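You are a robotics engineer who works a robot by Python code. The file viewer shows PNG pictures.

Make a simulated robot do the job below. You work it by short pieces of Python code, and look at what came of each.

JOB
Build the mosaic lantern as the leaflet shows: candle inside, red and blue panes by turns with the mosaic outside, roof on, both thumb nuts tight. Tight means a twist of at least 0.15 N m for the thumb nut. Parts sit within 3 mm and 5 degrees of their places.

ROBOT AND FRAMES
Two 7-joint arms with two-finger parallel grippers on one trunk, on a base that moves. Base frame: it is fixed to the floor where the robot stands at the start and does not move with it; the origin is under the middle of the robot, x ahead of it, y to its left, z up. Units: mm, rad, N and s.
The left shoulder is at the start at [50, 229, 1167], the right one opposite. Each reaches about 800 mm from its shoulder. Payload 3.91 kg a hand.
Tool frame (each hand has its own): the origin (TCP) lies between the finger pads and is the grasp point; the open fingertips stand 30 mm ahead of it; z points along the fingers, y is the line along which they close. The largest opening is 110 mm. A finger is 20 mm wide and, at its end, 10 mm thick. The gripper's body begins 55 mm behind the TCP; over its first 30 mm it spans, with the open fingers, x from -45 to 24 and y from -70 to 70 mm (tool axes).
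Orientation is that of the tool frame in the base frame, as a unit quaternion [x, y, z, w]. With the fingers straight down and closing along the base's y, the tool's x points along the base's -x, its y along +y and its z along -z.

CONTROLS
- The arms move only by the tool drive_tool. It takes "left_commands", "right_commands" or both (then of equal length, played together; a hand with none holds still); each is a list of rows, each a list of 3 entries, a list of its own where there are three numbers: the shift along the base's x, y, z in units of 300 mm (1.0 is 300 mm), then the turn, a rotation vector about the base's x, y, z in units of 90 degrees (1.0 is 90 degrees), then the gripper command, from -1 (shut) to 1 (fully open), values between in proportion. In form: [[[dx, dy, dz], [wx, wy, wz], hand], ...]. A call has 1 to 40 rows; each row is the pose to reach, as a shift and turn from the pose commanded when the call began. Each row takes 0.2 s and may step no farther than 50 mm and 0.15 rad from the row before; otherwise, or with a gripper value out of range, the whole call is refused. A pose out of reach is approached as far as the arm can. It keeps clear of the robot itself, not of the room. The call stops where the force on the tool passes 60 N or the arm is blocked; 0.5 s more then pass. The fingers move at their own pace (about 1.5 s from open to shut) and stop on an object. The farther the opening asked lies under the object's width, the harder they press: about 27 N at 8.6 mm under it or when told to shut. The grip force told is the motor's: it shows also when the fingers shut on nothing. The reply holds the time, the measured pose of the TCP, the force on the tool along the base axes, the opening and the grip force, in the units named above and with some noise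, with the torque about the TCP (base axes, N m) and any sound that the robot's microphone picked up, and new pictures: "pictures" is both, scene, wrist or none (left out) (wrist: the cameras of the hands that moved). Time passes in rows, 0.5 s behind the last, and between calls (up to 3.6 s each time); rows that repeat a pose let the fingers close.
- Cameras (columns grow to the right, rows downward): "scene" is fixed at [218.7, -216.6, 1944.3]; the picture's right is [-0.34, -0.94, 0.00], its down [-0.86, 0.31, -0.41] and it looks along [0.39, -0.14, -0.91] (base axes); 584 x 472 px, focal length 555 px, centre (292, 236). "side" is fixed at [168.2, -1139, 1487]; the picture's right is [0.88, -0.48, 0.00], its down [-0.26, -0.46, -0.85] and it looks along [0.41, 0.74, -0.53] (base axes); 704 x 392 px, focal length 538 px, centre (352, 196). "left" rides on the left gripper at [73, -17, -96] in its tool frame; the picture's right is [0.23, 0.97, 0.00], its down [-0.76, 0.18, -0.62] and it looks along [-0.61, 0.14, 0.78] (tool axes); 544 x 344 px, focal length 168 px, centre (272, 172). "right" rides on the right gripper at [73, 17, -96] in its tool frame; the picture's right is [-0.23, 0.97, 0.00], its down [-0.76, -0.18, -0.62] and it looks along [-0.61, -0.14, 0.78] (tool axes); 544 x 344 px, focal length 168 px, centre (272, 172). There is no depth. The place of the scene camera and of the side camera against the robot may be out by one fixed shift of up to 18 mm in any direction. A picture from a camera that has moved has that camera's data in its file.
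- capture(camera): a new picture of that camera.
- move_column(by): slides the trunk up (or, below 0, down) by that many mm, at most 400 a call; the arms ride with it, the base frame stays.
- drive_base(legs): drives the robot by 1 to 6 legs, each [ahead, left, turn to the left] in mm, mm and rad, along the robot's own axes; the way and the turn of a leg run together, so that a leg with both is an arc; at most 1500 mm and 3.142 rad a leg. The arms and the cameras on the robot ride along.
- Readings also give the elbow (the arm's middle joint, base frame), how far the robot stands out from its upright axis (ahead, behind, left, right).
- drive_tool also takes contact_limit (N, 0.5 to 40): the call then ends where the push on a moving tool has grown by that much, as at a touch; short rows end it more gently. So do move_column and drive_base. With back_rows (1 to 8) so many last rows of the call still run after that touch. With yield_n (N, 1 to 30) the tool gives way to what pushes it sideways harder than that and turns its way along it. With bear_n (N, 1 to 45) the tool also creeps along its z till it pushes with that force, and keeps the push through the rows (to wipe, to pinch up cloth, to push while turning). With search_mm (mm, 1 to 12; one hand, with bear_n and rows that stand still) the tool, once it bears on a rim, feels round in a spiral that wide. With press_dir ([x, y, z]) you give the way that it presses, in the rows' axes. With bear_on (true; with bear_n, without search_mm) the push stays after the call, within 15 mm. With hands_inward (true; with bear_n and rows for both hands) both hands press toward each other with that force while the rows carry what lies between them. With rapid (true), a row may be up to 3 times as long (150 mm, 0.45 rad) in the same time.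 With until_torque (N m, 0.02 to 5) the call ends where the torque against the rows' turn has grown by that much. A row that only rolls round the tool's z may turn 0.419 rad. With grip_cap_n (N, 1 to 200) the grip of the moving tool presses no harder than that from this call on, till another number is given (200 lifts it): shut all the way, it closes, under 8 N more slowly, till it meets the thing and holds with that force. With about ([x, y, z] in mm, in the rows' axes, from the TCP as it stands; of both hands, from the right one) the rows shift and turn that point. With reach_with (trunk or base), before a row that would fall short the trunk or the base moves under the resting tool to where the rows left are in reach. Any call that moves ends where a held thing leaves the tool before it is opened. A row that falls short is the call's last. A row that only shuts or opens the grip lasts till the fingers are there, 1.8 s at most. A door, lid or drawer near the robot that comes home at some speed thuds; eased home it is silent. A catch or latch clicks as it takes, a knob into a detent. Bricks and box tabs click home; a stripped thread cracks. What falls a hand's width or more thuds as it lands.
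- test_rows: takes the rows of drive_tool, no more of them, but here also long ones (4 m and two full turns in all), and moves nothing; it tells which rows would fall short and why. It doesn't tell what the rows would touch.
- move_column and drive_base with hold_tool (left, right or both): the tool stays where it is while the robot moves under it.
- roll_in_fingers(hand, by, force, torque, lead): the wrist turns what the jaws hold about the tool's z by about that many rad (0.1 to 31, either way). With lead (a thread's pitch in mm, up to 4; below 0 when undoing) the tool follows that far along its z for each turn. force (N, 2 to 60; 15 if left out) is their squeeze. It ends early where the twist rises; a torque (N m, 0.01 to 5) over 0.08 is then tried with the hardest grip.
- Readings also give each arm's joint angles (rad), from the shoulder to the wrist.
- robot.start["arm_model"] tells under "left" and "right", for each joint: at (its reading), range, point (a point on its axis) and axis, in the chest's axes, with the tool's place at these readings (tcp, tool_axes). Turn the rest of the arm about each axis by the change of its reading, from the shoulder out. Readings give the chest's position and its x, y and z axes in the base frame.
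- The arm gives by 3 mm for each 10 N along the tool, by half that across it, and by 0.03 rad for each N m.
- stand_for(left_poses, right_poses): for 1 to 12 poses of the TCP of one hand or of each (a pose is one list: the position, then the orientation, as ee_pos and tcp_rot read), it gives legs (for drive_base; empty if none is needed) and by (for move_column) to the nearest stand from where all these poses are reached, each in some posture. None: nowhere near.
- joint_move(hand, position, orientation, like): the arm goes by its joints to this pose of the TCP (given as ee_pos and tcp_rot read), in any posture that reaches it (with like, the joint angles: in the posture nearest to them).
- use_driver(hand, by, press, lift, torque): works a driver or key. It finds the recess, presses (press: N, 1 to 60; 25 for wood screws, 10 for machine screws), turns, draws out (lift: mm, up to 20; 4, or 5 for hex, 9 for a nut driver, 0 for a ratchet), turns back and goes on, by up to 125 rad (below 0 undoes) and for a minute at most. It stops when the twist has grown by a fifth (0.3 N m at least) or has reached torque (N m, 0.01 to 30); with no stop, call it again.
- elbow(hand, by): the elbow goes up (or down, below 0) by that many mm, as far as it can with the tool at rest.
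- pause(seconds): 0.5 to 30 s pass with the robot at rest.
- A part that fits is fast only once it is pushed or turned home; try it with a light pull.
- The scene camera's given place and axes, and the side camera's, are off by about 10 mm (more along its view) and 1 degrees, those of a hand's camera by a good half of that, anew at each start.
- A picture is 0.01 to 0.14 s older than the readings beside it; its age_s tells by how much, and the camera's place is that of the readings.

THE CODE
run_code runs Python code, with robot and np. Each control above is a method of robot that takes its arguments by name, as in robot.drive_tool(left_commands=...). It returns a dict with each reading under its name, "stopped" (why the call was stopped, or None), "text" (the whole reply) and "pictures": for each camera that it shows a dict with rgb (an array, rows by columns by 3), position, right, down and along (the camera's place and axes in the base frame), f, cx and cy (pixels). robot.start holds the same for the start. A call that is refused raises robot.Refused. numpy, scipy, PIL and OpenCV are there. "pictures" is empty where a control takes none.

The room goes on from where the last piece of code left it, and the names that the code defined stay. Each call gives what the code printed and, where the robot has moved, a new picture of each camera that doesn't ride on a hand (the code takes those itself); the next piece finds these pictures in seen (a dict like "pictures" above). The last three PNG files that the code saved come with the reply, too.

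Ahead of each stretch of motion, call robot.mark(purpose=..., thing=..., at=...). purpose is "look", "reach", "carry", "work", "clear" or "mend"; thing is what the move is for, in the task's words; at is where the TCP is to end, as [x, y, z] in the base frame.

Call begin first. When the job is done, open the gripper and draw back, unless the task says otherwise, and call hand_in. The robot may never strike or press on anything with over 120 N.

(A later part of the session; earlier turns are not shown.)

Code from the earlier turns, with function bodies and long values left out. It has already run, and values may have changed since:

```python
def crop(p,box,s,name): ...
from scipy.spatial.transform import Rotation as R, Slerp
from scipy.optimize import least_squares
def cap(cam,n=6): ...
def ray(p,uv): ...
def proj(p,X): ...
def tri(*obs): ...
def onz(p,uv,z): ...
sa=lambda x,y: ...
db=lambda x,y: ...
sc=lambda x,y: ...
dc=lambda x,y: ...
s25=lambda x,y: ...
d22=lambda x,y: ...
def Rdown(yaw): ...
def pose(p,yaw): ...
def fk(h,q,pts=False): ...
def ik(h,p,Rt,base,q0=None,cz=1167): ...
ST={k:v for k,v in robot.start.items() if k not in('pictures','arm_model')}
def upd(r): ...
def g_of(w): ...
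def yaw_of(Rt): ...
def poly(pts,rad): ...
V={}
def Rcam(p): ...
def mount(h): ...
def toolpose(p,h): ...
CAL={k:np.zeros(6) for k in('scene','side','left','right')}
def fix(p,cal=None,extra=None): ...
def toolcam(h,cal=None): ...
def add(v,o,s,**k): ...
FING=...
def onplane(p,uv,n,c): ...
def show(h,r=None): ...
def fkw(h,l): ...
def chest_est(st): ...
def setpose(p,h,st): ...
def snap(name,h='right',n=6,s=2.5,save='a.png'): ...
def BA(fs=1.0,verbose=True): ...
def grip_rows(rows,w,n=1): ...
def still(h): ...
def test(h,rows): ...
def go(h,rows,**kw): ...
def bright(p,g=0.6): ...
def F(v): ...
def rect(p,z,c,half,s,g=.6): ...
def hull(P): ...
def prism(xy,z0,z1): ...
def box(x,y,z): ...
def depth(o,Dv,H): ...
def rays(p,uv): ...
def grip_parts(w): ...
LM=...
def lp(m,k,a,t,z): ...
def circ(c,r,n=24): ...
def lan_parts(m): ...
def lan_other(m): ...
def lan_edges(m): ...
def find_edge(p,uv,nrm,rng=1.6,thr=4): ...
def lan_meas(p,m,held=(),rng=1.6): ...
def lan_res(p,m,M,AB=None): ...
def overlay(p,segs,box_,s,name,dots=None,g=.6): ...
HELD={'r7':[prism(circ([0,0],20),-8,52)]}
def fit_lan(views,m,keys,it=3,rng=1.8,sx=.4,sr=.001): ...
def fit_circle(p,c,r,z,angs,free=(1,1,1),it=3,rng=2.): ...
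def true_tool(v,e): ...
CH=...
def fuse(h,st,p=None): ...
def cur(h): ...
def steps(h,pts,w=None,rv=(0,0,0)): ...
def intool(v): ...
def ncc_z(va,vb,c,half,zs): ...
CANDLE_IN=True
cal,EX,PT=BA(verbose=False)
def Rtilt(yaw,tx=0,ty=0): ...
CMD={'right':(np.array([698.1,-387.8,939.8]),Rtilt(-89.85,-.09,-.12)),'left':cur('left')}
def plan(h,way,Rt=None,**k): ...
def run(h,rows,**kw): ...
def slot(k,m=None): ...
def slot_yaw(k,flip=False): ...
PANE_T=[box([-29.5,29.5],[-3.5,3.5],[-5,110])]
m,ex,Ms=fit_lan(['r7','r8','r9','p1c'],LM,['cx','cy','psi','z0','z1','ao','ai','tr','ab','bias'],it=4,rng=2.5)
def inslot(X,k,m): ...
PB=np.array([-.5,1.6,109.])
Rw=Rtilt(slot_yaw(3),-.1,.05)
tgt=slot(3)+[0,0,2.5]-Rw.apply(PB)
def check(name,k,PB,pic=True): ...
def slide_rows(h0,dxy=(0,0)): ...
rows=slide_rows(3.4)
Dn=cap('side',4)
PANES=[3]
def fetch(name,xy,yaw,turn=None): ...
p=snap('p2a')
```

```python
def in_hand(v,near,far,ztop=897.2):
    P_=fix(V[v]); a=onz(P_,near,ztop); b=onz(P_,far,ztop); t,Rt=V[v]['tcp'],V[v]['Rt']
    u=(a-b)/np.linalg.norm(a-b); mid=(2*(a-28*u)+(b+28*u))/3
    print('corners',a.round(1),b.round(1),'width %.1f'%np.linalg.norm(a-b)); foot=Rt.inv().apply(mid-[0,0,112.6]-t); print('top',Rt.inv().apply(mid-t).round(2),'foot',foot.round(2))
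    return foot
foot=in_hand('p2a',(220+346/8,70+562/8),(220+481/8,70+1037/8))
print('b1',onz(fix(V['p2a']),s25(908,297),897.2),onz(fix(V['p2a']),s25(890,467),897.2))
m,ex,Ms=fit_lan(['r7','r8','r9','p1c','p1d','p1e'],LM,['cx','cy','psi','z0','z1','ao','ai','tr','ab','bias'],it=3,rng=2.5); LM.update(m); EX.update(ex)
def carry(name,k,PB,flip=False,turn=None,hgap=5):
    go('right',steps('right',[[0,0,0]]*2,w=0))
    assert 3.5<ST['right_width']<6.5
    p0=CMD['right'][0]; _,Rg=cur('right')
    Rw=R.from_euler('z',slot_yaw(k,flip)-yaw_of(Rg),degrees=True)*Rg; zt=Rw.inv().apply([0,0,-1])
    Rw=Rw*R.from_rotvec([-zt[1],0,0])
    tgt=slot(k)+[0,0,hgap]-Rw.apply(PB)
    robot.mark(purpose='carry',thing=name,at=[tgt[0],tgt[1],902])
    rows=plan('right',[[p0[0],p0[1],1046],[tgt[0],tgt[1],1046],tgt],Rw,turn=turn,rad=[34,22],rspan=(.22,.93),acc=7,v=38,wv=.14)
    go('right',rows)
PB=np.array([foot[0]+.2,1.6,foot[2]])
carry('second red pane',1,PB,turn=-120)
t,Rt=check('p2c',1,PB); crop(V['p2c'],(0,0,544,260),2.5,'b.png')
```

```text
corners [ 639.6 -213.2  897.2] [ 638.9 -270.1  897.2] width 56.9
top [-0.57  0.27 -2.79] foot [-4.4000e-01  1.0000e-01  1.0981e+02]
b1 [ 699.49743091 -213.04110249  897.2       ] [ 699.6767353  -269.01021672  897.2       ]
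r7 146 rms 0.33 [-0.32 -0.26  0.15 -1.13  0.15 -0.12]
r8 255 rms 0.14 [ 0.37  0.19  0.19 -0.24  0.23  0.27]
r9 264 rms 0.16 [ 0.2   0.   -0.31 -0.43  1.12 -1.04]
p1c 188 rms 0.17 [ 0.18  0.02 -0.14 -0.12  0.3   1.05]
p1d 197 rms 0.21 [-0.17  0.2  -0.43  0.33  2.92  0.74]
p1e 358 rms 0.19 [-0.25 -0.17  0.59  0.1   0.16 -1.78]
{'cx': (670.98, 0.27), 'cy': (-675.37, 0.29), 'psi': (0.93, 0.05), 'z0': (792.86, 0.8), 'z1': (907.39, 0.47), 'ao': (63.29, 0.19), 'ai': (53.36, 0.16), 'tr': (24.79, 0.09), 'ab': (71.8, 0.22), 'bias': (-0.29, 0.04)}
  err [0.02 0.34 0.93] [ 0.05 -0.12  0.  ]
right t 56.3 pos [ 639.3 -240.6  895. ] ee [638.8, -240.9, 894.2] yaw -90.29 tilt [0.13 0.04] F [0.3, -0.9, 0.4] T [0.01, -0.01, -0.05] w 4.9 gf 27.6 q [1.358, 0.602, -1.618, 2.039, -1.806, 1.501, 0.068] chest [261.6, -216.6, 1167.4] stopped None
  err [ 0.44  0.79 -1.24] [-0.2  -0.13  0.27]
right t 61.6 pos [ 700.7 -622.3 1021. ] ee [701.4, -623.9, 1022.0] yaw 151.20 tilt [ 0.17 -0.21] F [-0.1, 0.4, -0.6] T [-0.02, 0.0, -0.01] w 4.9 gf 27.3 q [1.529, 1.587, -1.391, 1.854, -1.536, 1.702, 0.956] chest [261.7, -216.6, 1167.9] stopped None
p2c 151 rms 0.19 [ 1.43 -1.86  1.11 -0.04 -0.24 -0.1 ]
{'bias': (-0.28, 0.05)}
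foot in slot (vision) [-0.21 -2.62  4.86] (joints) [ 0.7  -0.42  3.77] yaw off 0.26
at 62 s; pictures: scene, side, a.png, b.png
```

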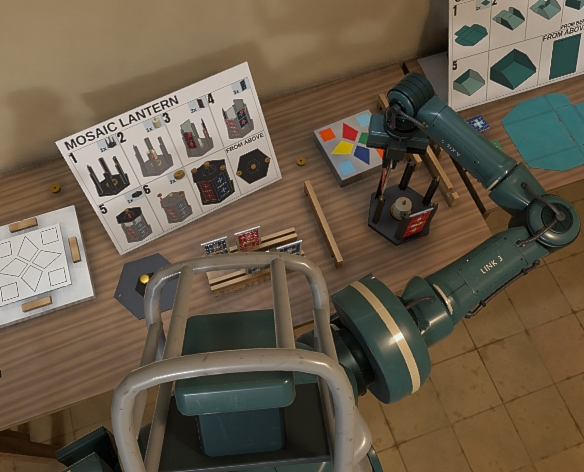

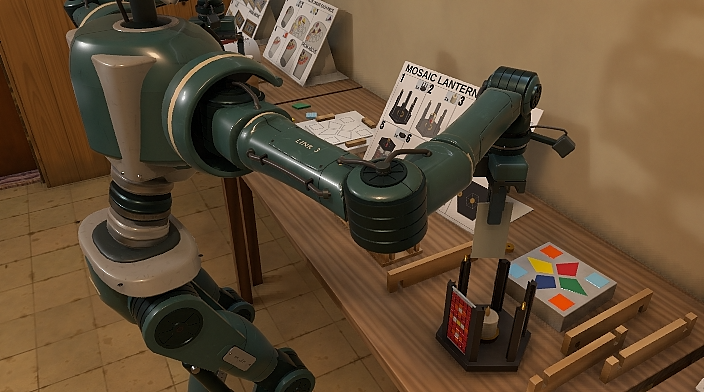

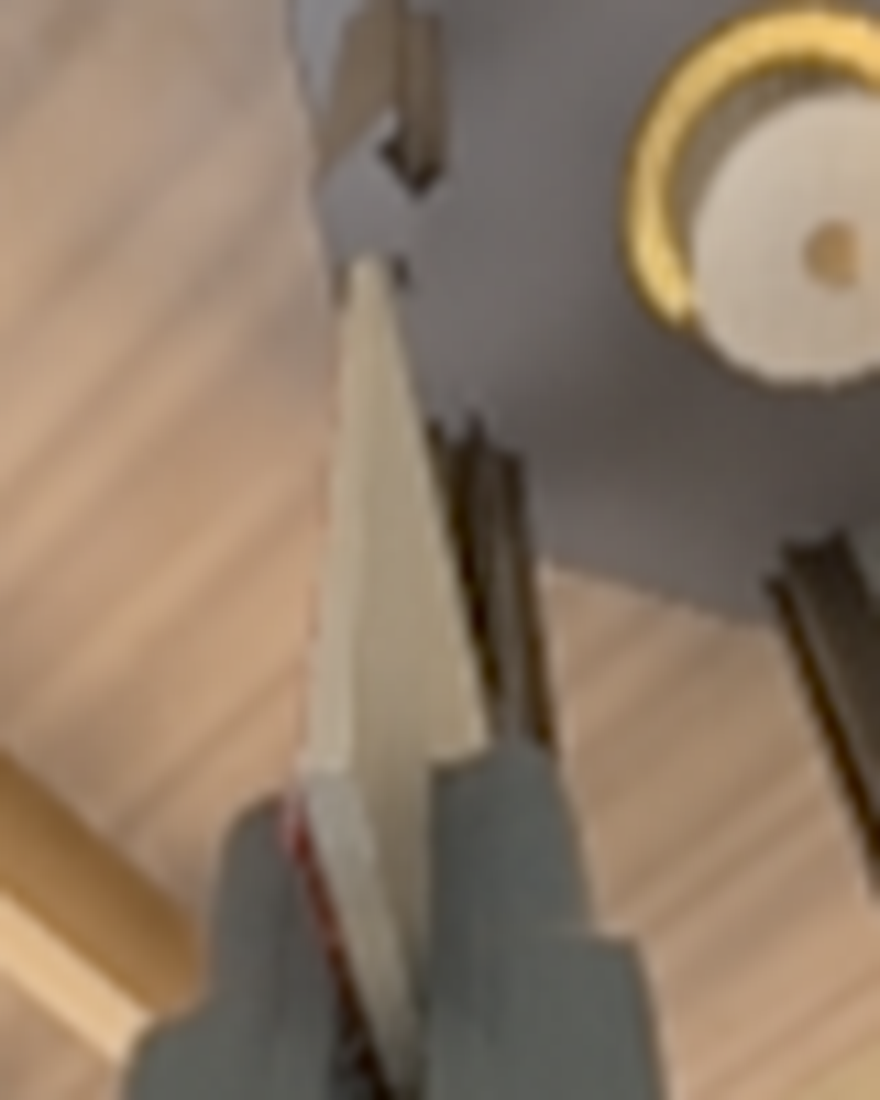

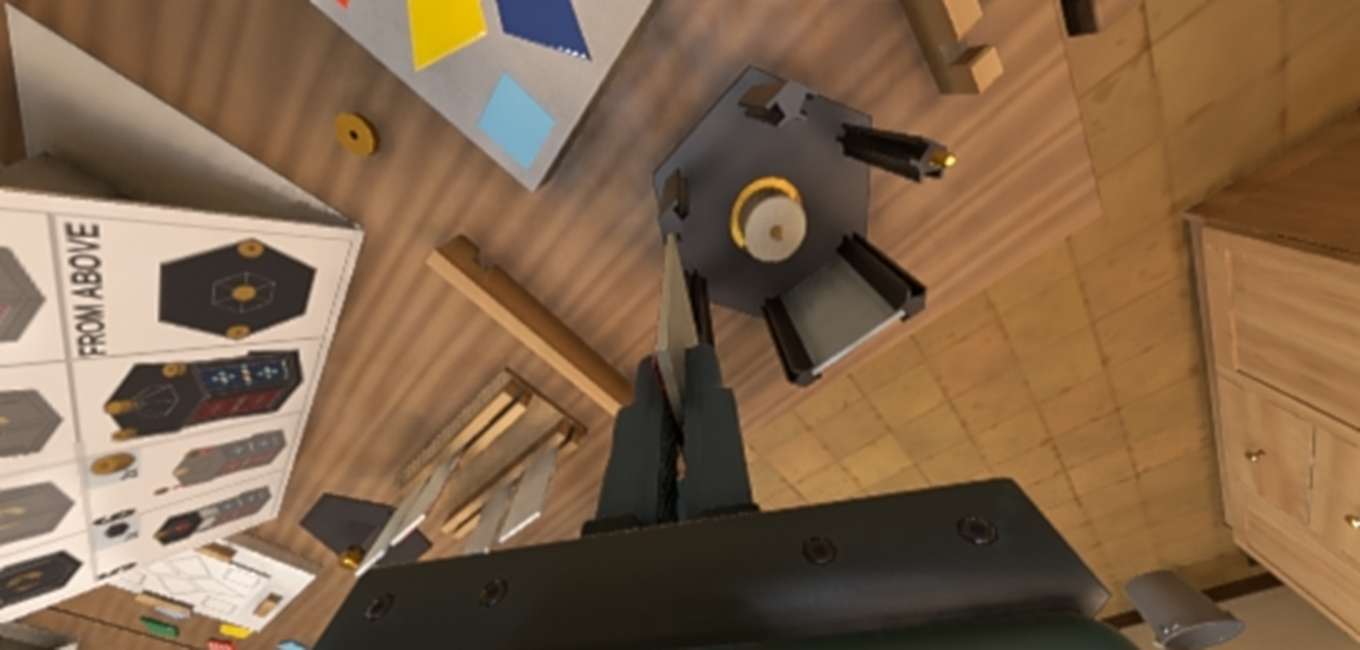

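```python
VP={'r7':([],False),'r8':([],False),'r9':([],False),'p1c':([],True),'p1d':([],True),'p1e':([3],True),'p2c':([3],True)}
def meas_v(v,p,m,rng):
    global PANES,CANDLE_IN
    sv=PANES,CANDLE_IN; PANES,CANDLE_IN=VP[v]
    try: M=lan_meas(p,m,HELD.get(v,()),rng)
    finally: PANES,CANDLE_IN=sv
    k=M['k']!=1; return {a:b[k] for a,b in M.items()}
def fit_all(views,m,keys,it=3,rng=2.2,sx=.55,sr=.0012,h='right'):
    m=dict(m); m0=dict(m); ex={v:EX.get(v,np.zeros(6)).copy() for v in views}; cal=dict(CAL); c0=CAL[h].copy(); nk=len(keys)
    for _ in range(it):
        Ms={v:meas_v(v,fix(V[v],cal,ex[v]),m,rng) for v in views}; rng=max(1.2,rng*.65)
        def un(x):
            mm=dict(m); mm.update(zip(keys,x)); c=dict(cal); c[h]=x[nk:nk+6]; return mm,c,{v:x[nk+6+6*i:][:6] for i,v in enumerate(views)}
        def f(x):
            mm,c,e=un(x); AB=lan_edges(mm)
            return np.concatenate([lan_res(fix(V[v],c,e[v]),mm,Ms[v],AB)/.5 for v in views]+[e[v]/np.array([sx]*3+[sr]*3) for v in views]+[[(mm[k]-m0[k])/(.3 if k=='bias' else 2) for k in keys]]+[(c[h]-c0)/np.array([1,1,1,.004,.004,.004])]+[(proj(toolcam(h,c),Xf)-uv)/1. for Xf,uv in FING[h]])
        s=least_squares(f,np.r_[[m[k] for k in keys],cal[h],np.concatenate([ex[v] for v in views])],loss='soft_l1',f_scale=1.5,x_scale='jac'); m,cal,ex=un(s.x)
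    for v in views: r=lan_res(fix(V[v],cal,ex[v]),m,Ms[v]); print(v,len(r),'rms %.2f'%r.std(),(ex[v]*[1,1,1,1e3,1e3,1e3]).round(2),'ee-fk',(V[v]['st'][V[v]['hand']+'_ee_pos']-V[v]['tcp']).round(1))
    sd=np.sqrt(np.diag(np.linalg.inv(s.jac.T@s.jac))); print({k:(round(float(m[k]),2),round(float(e),2)) for k,e in zip(keys,sd)})
    print('mount',cal[h][:3].round(2),np.degrees(cal[h][3:]).round(2),'was',c0[:3].round(2),np.degrees(c0[3:]).round(2),sd[nk:nk+3].round(2),toolcam(h,cal)['position']-toolcam(h)['position'])
    return m,cal,ex
m,cal,ex=fit_all(list(VP),LM,['cx','cy','psi','z0','z1','ao','ai','tr','ab','bias'])
a,b=toolcam('right'),toolcam('right',cal); conv=lambda X:b['position']+Rcam(b)@Rcam(a).T@(X-a['position'])
print(conv(PB),conv(np.array([-.5,1.6,109])))
for v,zt in(('p1d',-3.6),('p2c',-2.7)):
    P_=intool(v); uv=proj(P_,[[27.5,1.7,zt+112.6],[27.5,1.1,zt]]); d,g,ok=find_edge(P_,uv,np.array([[0.,1],[0,1]]),2.5,1); uv[:,1]+=d
    print(v,uv.round(2),g.round(),onplane(b,uv[0],[0,0,1],zt+112.6).round(2),onplane(b,uv[1],[0,0,1],zt).round(2))
```

```text
r7 174 rms 0.32 [-0.56 -0.14  0.19 -0.78 -0.33 -0.22] ee-fk [ 0.9 -0.2 -0.4]
r8 292 rms 0.14 [ 0.08  0.4   0.13 -0.19 -0.14  0.36] ee-fk [-1.2 -0.1  0.5]
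r9 294 rms 0.17 [-0.15  0.24 -0.29 -0.47  0.35 -0.71] ee-fk [-1.   1.2 -0.3]
p1c 189 rms 0.18 [ 0.46  0.04 -0.46  0.17  0.18  1.04] ee-fk [0.4 0.2 0.1]
p1d 199 rms 0.21 [-0.13  0.28 -0.9   0.41  1.87  0.81] ee-fk [ 0.  -0.2 -1.3]
p1e 355 rms 0.18 [-0.16 -0.15  0.49  0.4  -0.36 -1.37] ee-fk [-0.2  0.   0.3]
p2c 151 rms 0.19 [ 0.48 -1.08  0.66 -0.47 -0.51  0.07] ee-fk [ 0.7 -1.6  1. ]
{'cx': (670.86, 0.36), 'cy': (-674.65, 0.4), 'psi': (1.09, 0.19), 'z0': (793.2, 0.85), 'z1': (907.49, 0.66), 'ao': (63.15, 0.2), 'ai': (53.25, 0.17), 'tr': (24.76, 0.09), 'ab': (71.62, 0.23), 'bias': (-0.26, 0.04)}
mount [-0.53 -1.57 -3.43] [-0.37  0.04 -0.41] was [-0.14 -1.31 -3.23] [-0.35 -0.02 -0.28] [0.4  0.36 0.65] [ 0.40806032 -0.30572085  0.01340507]
[8.03474522e-02 1.33100211e+00 1.09796912e+02] [ -0.17978066   1.33221856 108.98380594]
p1d [[268.59  93.98]
 [264.24 141.2 ]] [33. 15.] [ 27.27   1.23 109.  ] [27.69  0.8  -3.6 ]
p2c [[268.61  93.85]
 [264.3  140.16]] [21. 21.] [ 27.18   1.21 109.9 ] [27.92  0.86 -2.7 ]
at 62 s; pictures: none, as the robot has not moved
```

```python
LM.update(m); CAL.update(cal); EX.update(ex)
def fuse(h,st,p=None):
    o,Cs=CH[h]; a,A=fk(h,st[h+'_joint angles']); pos=o+Cs@a
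    if np.linalg.norm(pos-st[h+'_ee_pos'])>3.2: print('!! model and reading differ',pos,st[h+'_ee_pos'])
    return .6*pos+.4*np.array(st[h+'_ee_pos']),R.concatenate([R.from_matrix(Cs@A),R.from_quat(st[h+'_tcp_rot'])]).mean([.6,.4])
def check(name,k,PB,pic=True,new=True,flip=False):
    if new: snap(name,save=None); HELD[name]=PANE_T; VP[name]=(list(PANES),True)
    p=V[name]; m,ex,Ms=fit_lan([name],LM,['bias'],it=4,rng=3.,sx=.7,sr=.001); EX.update(ex)
    t,Rt=true_tool(name,ex[name]); t2,R2=cur('right'); e=inslot(t+Rt.apply(PB),k,LM)
    print('foot in slot (vision)',e,'(readings)',inslot(t2+R2.apply(PB),k,LM),'top',inslot(t+Rt.apply(PB-[0,0,112.6]),k,LM),'yaw off %.2f'%((yaw_of(Rt)-slot_yaw(k)+90)%180-90))
    if pic: crop(bright(p),(235,70,315,170),11,'a.png')
    return slot(k)-(t+Rt.apply(PB)),e
def nudge(d,hgap=2.5):
    d=np.array(d)+[0,0,hgap]; d[2]=min(d[2],0); go('right',steps('right',[d*[.6,.6,.3],d*[1,1,.7],d]))
PB=np.array([-.3,1.25,109.9])
d,e=check('p2c',1,PB,new=False)
nudge(d)
d,e=check('p2d',1,PB)
```

```text
p2c 150 rms 0.18 [ 0.54 -1.15  0.79 -0.21 -0.36 -0.05]
{'bias': (-0.27, 0.04)}
foot in slot (vision) [-0.13 -2.1   4.34] (readings) [ 0.14 -1.56  4.  ] top [ 8.0000e-02 -1.5600e+00  1.1694e+02] yaw off 0.10
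  err [ 0.92 -0.28  0.8 ] [-0.1  -0.16  0.16]
right t 62.3 pos [ 699.5 -622.1 1021. ] ee [699.9, -622.6, 1021.0] yaw 151.13 tilt [ 0.22 -0.14] F [0.5, -0.9, -1.0] T [0.0, -0.03, 0.01] w 4.9 gf 27.1 q [1.527, 1.592, -1.389, 1.861, -1.534, 1.7, 0.96] chest [261.6, -216.7, 1167.9] stopped None
p2d 151 rms 0.17 [-0.05 -0.55  0.48 -0.35 -0.06  0.12]
{'bias': (-0.29, 0.05)}
foot in slot (vision) [-0.24 -0.1   4.05] (readings) [0.34 0.17 3.59] top [ -0.17   0.43 116.65] yaw off 0.04
at 62 s; pictures: scene, side, a.png
```

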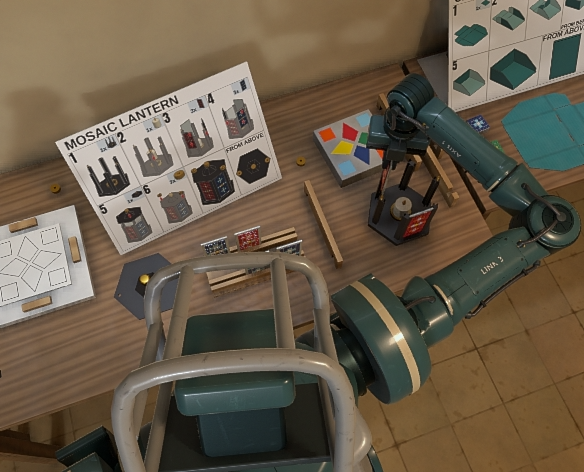

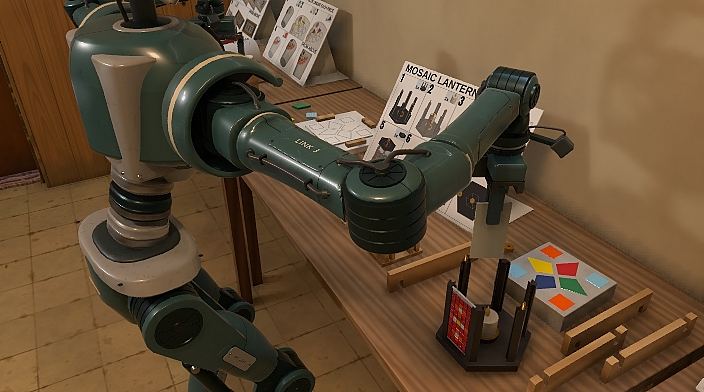

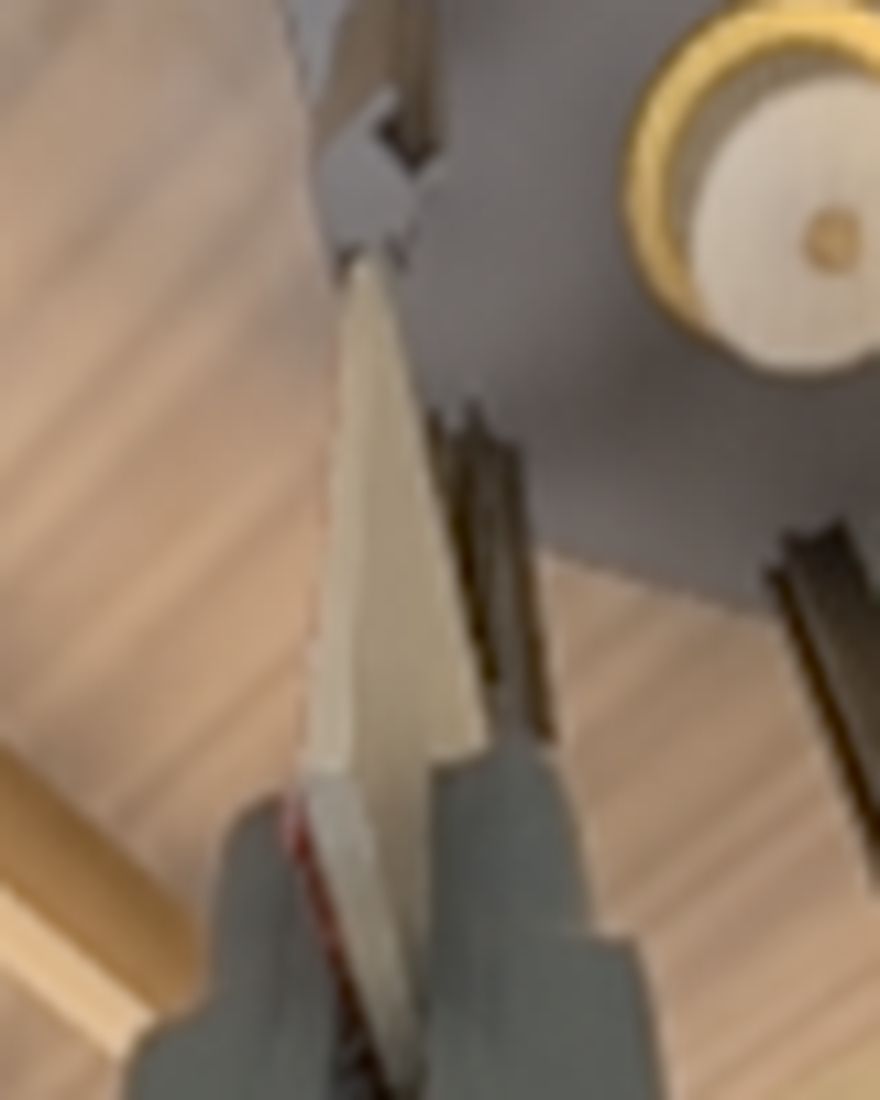

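```python
r=go('right',slide_rows(4.0),contact_limit=4.5)
p=snap('p2e'); HELD['p2e']=PANE_T; VP['p2e']=([3,1],True); Dn=cap('side',4); crop(bright(Dn),(420,220,550,380),6,'b.png')
```

```text
right t 69.3 pos [ 699.1 -622.2  902.5] ee [699.3, -622.1, 902.2] yaw 151.15 tilt [ 0.16 -0.19] F [-0.4, -0.1, 0.0] T [0.0, 0.04, 0.01] w 4.9 gf 26.9 q [1.302, 1.573, -1.543, 1.841, -1.641, 1.337, 0.965] chest [261.6, -216.6, 1167.8] stopped stopped in row 33 (right hand): the force on the tool changed by as much as was asked; the commanded pose now lies on the row's line, as far along as the tool got
at 69 s; pictures: scene, side, a.png, b.png
```

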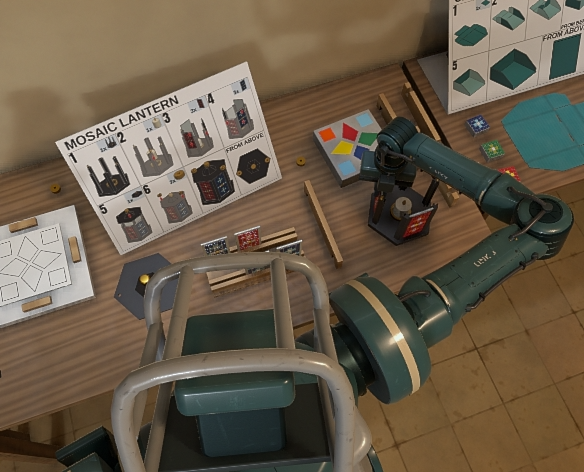

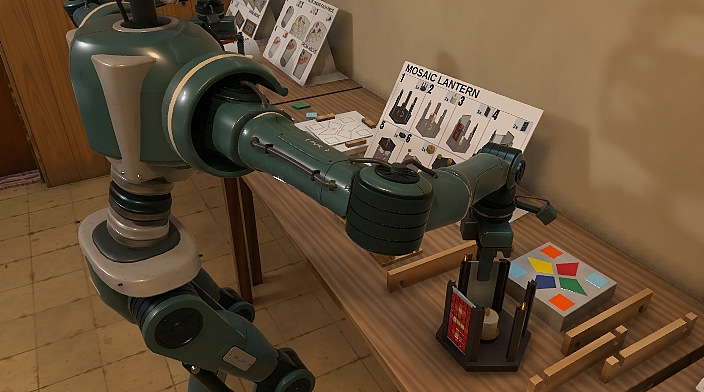

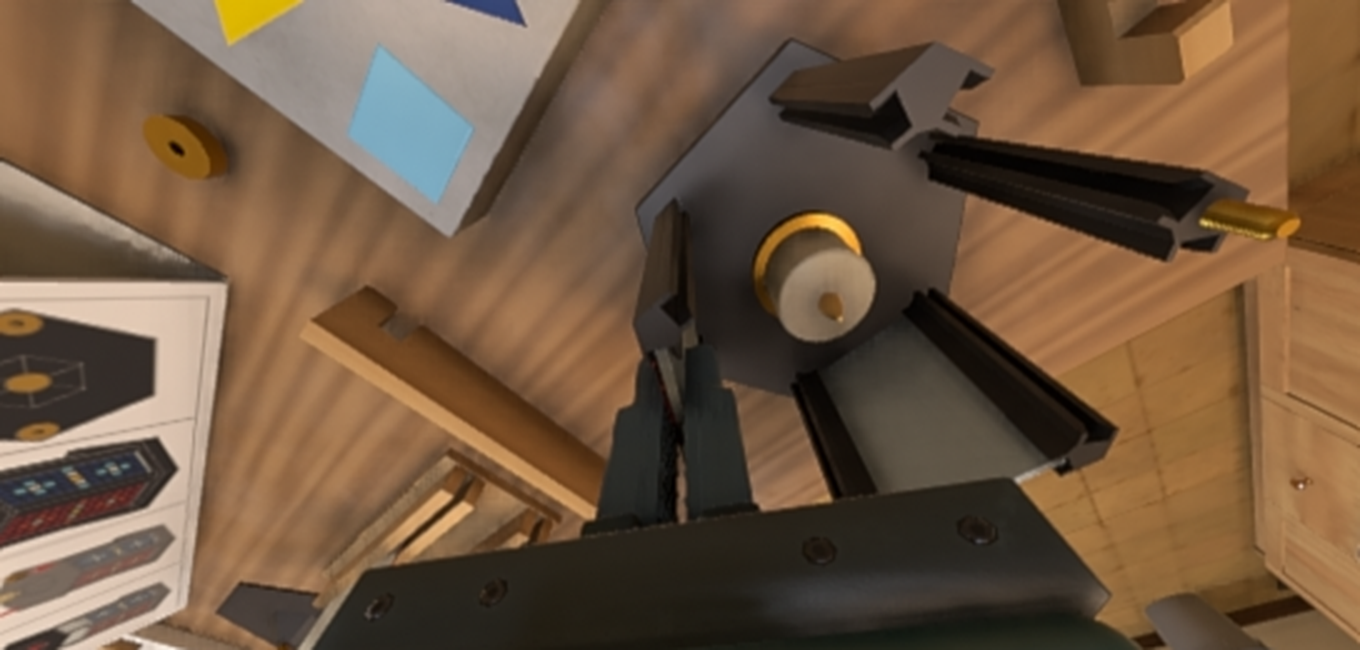

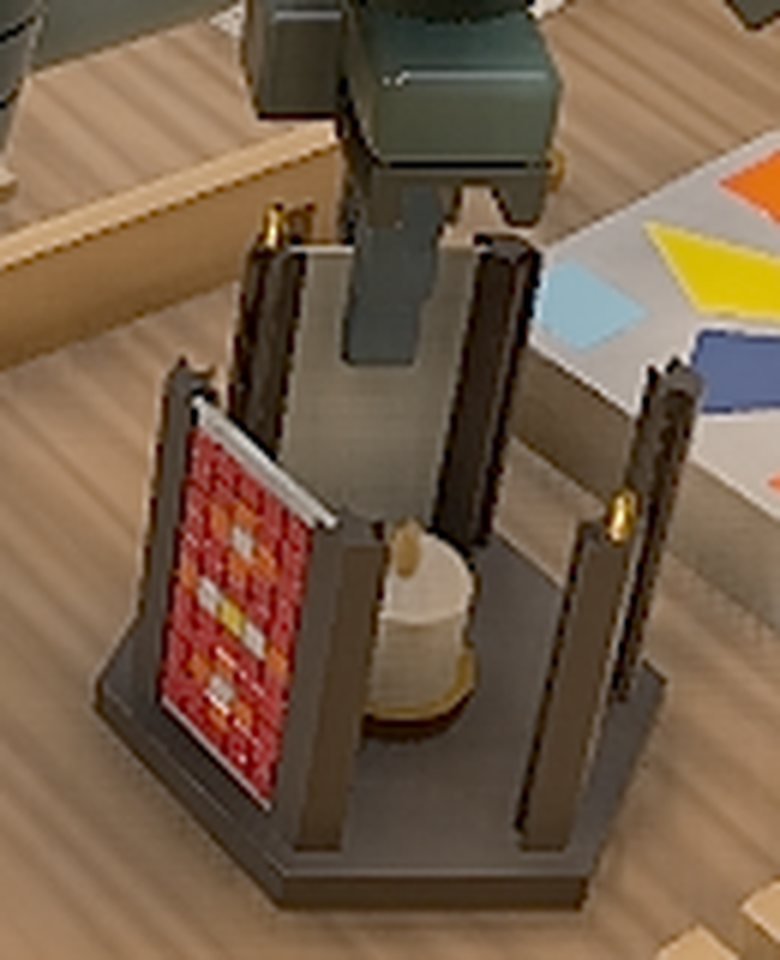

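```python
PANES=[3,1]
def fetch_rows(xy,yaw,turn):
    p0=CMD['right'][0]
    return plan('right',[[p0[0],p0[1],975],[xy[0],xy[1],975],[xy[0],xy[1],894]],Rdown(yaw),turn=turn,rad=[30,36],rspan=(.14,.84),acc=8,v=40)
ok=test('right',fetch_rows((698.2,-314.2),-270.3,-60)); print(ok,ik('right',[698.2,-314.2,894],Rdown(-270.3),(261.7,-215.7,10.56),[1.3,.85,-1.55,1.95,-1.8,1.45,2.8]))
if ok:
    fetch('third red pane',(698.2,-314.2),-270.3,-60)
    p=snap('p3a'); crop(bright(p),(220,70,340,210),8,'b.png')
```

```text
True (array([ 1.33,  0.82, -1.55,  1.96, -1.79,  1.49,  2.91]), 0.0, array([ 608., -600., 1112.]))
  err [ 0.42 -0.34  0.01] [-0.13 -0.08  0.15]
right t 69.9 pos [ 699.1 -622.2  902.5] ee [699.3, -622.2, 902.2] yaw 151.15 tilt [ 0.16 -0.19] F [0.4, 0.0, -0.4] T [-0.02, 0.0, -0.04] w 24.0 gf 0.0 q [1.302, 1.573, -1.543, 1.841, -1.641, 1.337, 0.965] chest [261.6, -216.6, 1167.9] stopped None
  err [ 0.09 -0.8   0.43] [-0.05 -0.04 -0.06]
right t 73.5 pos [ 698.3 -315.   894.4] ee [697.5, -314.6, 894.5] yaw 89.64 tilt [ 0.04 -0.05] F [-0.1, 0.0, -0.3] T [0.03, 0.0, 0.0] w 24.0 gf 0.1 q [1.3, 0.817, -1.517, 1.955, -1.798, 1.508, 2.902] chest [261.6, -216.6, 1168.3] stopped None
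at 74 s; pictures: scene, side, a.png, b.png
```

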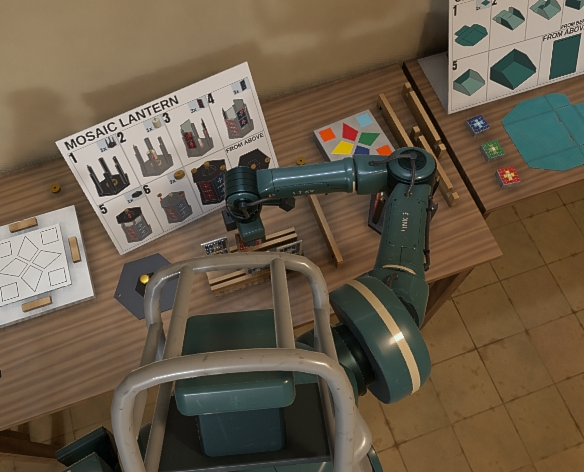

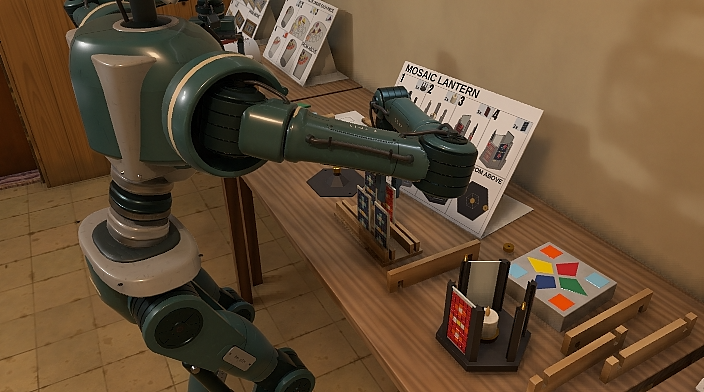

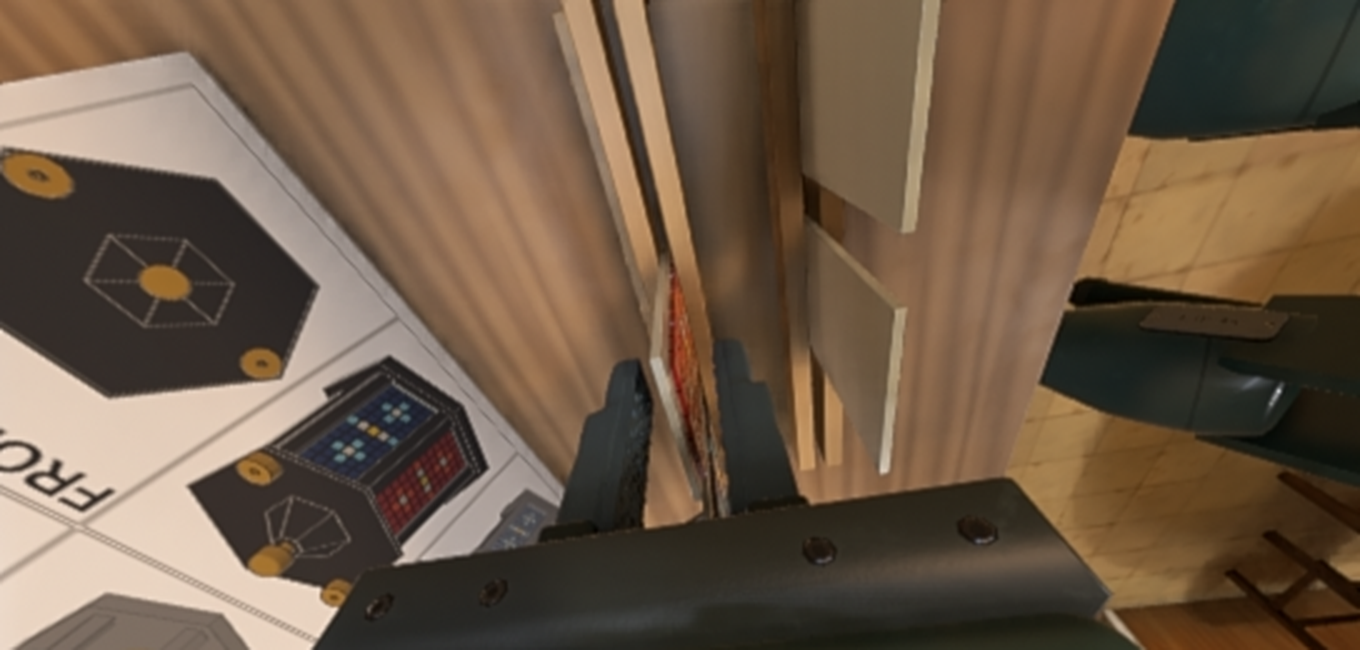

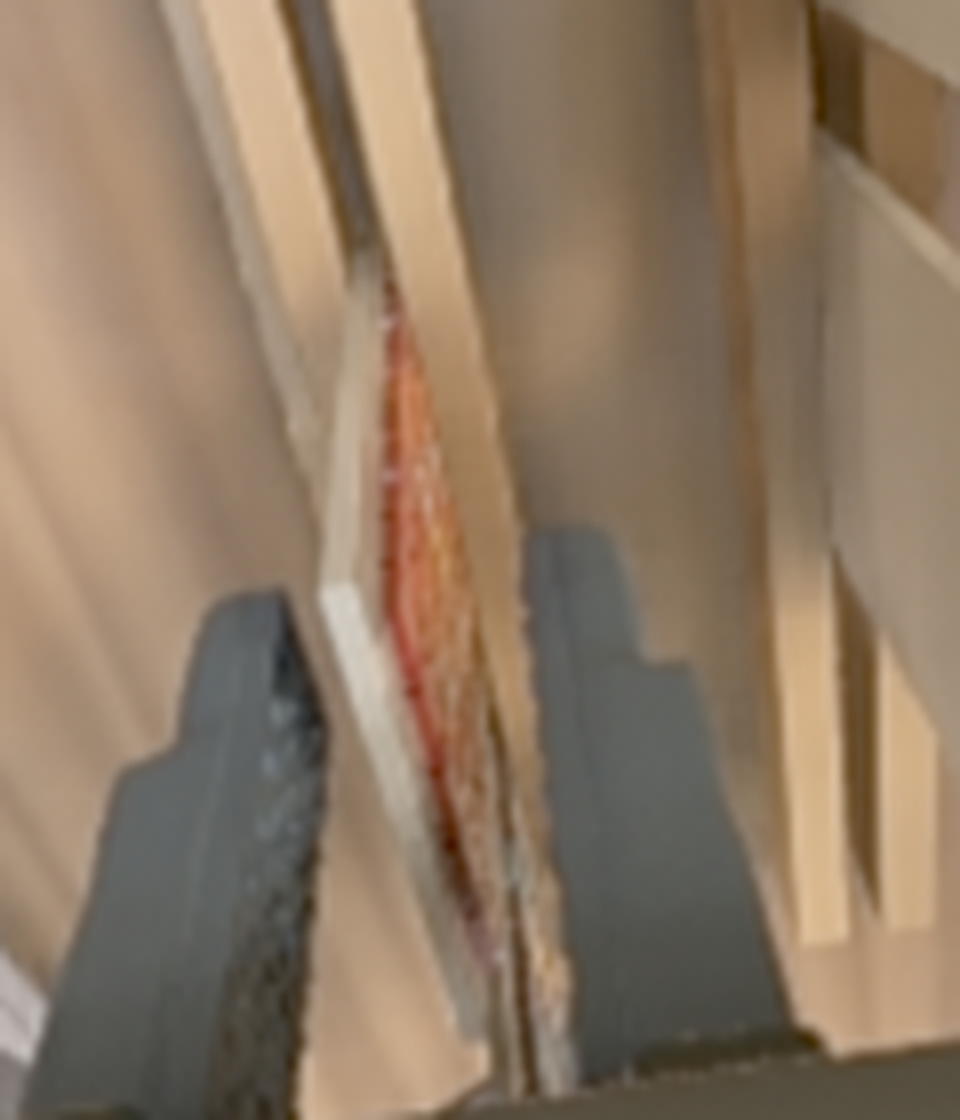

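```python
foot=in_hand('p3a',(220+335/8,70+586/8),(220+472/8,70+1042/8))
foot2=in_hand('p2a',(220+346/8,70+562/8),(220+481/8,70+1037/8))
for n,uv in (('f3L',(908,233)),('f2R',(899,308)),('f2L',(885,473))): print(n,onz(fix(V['p3a']),s25(*uv),897.2).round(1))
def corners(v,PB):
    zt=PB[2]-112.6; P_=intool(v); uv=proj(P_,[[PB[0]+28,PB[1],PB[2]],[PB[0]+28,PB[1]-.4,zt]]); d,g,ok=find_edge(P_,uv,np.array([[0.,1],[0,1]]),2.,1); uv[:,1]+=d
    print('corners',g.round(),'foot x %.2f'%(onplane(P_,uv[0],[0,0,1],PB[2])[0]-28),'top x %.2f'%(onplane(P_,uv[1],[0,0,1],zt)[0]-28),'PB',PB.round(2))
PB=np.array([foot[0]-.25,-.8,foot[2]])
carry('third red pane',5,PB,flip=True,turn=120)
d,e=check('p3c',5,PB); corners('p3c',PB); crop(V['p3c'],(0,0,544,260),2.5,'b.png')
```

```text
corners [ 699.3 -341.2  897.2] [ 699.6 -285.6  897.2] width 55.5
top [-1.68 -1.16 -2.77] foot [ -1.79  -1.08 109.83]
corners [ 639.3 -212.9  897.2] [ 638.8 -269.8  897.2] width 56.9
top [-0.24  0.08 -2.79] foot [-1.1000e-01 -9.0000e-02  1.0981e+02]
f3L [ 639.5 -357.8  897.2]
f2R [ 639.8 -341.1  897.2]
f2L [ 639.2 -285.2  897.2]
  err [ 0.36 -0.49  0.36] [-0.02 -0.18 -0.08]
right t 74.5 pos [ 698.6 -314.8  894.4] ee [697.8, -314.6, 894.5] yaw 89.61 tilt [ 0.18 -0.03] F [0.5, -0.5, 0.5] T [-0.01, -0.11, 0.0] w 5.3 gf 27.1 q [1.3, 0.817, -1.517, 1.955, -1.799, 1.506, 2.902] chest [261.7, -216.6, 1168.3] stopped None
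  err [0.31 0.65 0.53] [-0.02  0.17 -0.18]
right t 79.9 pos [ 703.3 -723.5 1022.8] ee [703.4, -723.3, 1023.2] yaw -149.09 tilt [-0.15 -0.  ] F [-0.4, 0.3, 0.0] T [-0.02, -0.02, -0.02] w 5.2 gf 26.8 q [1.368, 1.649, -1.244, 1.576, -1.555, 1.698, -0.424] chest [261.7, -216.7, 1167.7] stopped None
p3c 89 rms 0.24 [ 0.7  -0.8  -0.01 -0.43 -0.14 -1.23]
{'bias': (-0.25, 0.06)}
foot in slot (vision) [0.5  0.49 5.52] (readings) [-0.54  0.3   5.54] top [  0.59   0.75 118.12] yaw off -0.26
corners [35. 20.] foot x -2.86 top x -1.58 PB [ -2.04  -0.8  109.83]
at 80 s; pictures: scene, side, a.png, b.png
```

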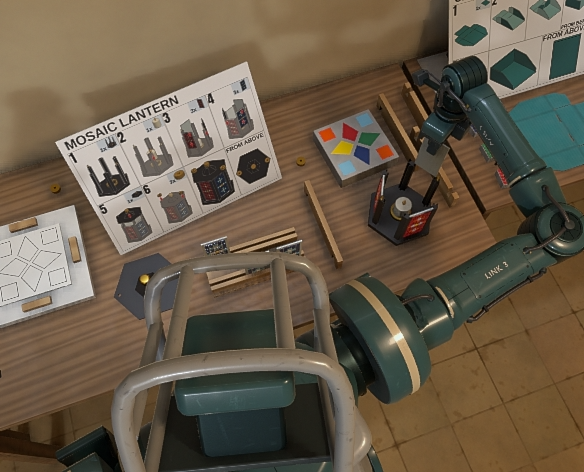

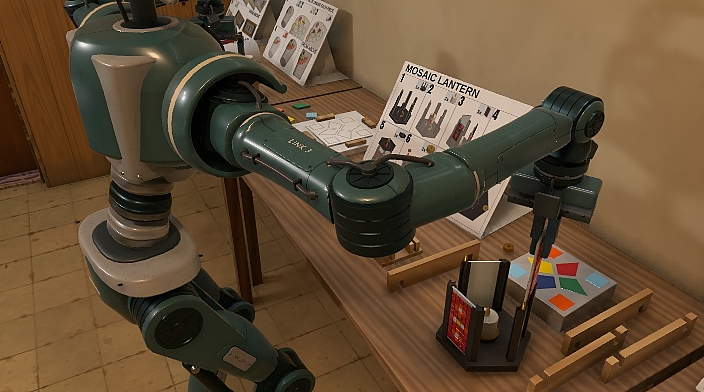

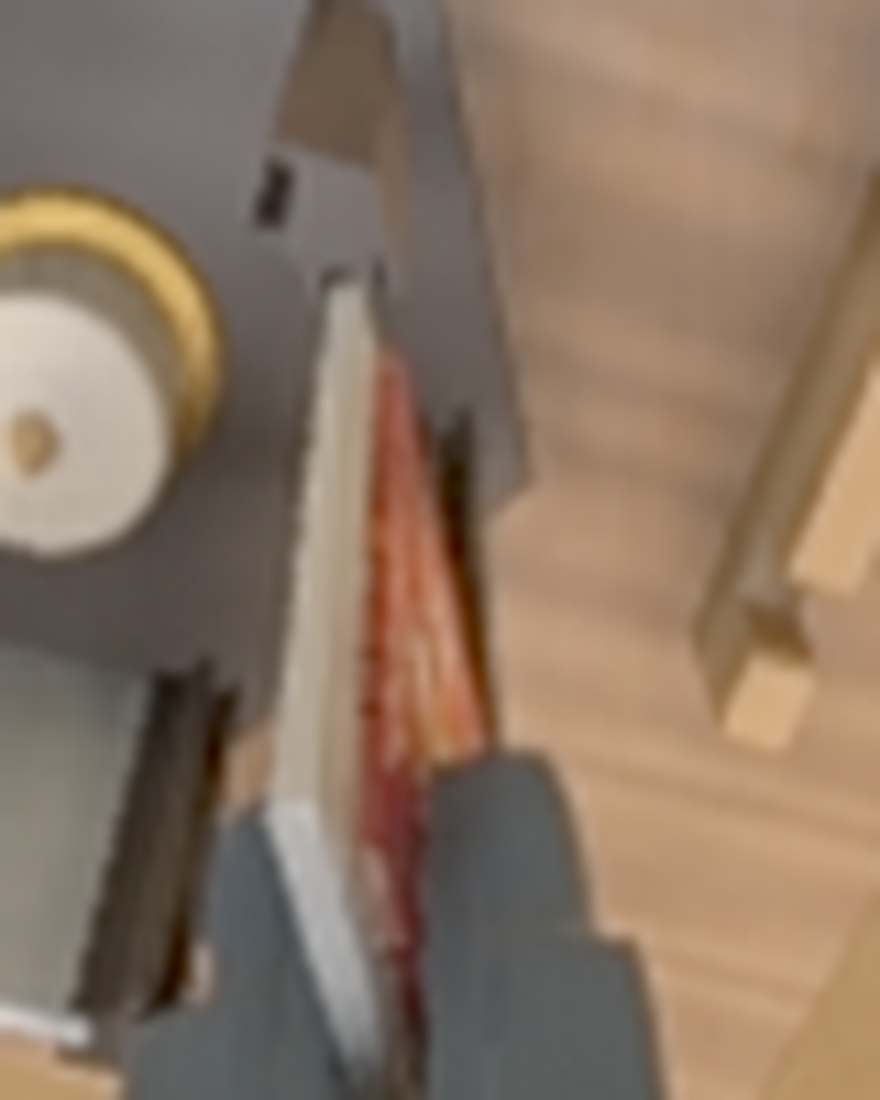

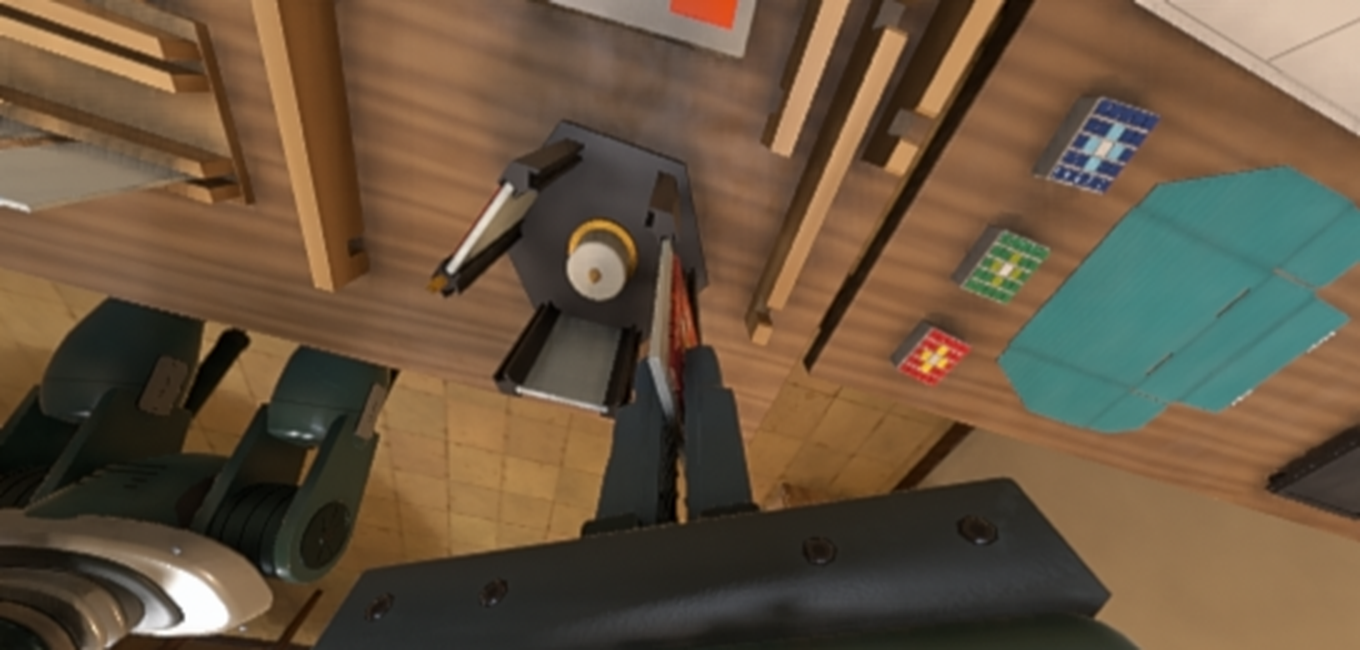

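```python
def slotvec(k,a,t): th=np.radians(LM['psi']+60*k); return np.array([a*np.cos(th)-t*np.sin(th),a*np.sin(th)+t*np.cos(th)])
r=go('right',slide_rows(5.5,slotvec(5,-.35,-.35)),contact_limit=4.5)
p=snap('p3e'); HELD['p3e']=PANE_T; VP['p3e']=([3,1,5],True); Dn=cap('side',4); crop(bright(Dn),(420,220,560,380),6,'b.png')
```

```text
right t 87.0 pos [ 702.1 -723.9  903.3] ee [701.9, -723.4, 903.9] yaw -149.02 tilt [-0.04 -0.05] F [0.4, 0.6, 0.7] T [0.0, -0.07, 0.02] w 5.2 gf 27.4 q [1.164, 1.63, -1.426, 1.56, -1.545, 1.311, -0.428] chest [261.6, -216.5, 1167.6] stopped stopped in row 33 (right hand): the force on the tool changed by as much as was asked; the commanded pose now lies on the row's line, as far along as the tool got
at 87 s; pictures: scene, side, a.png, b.png
```

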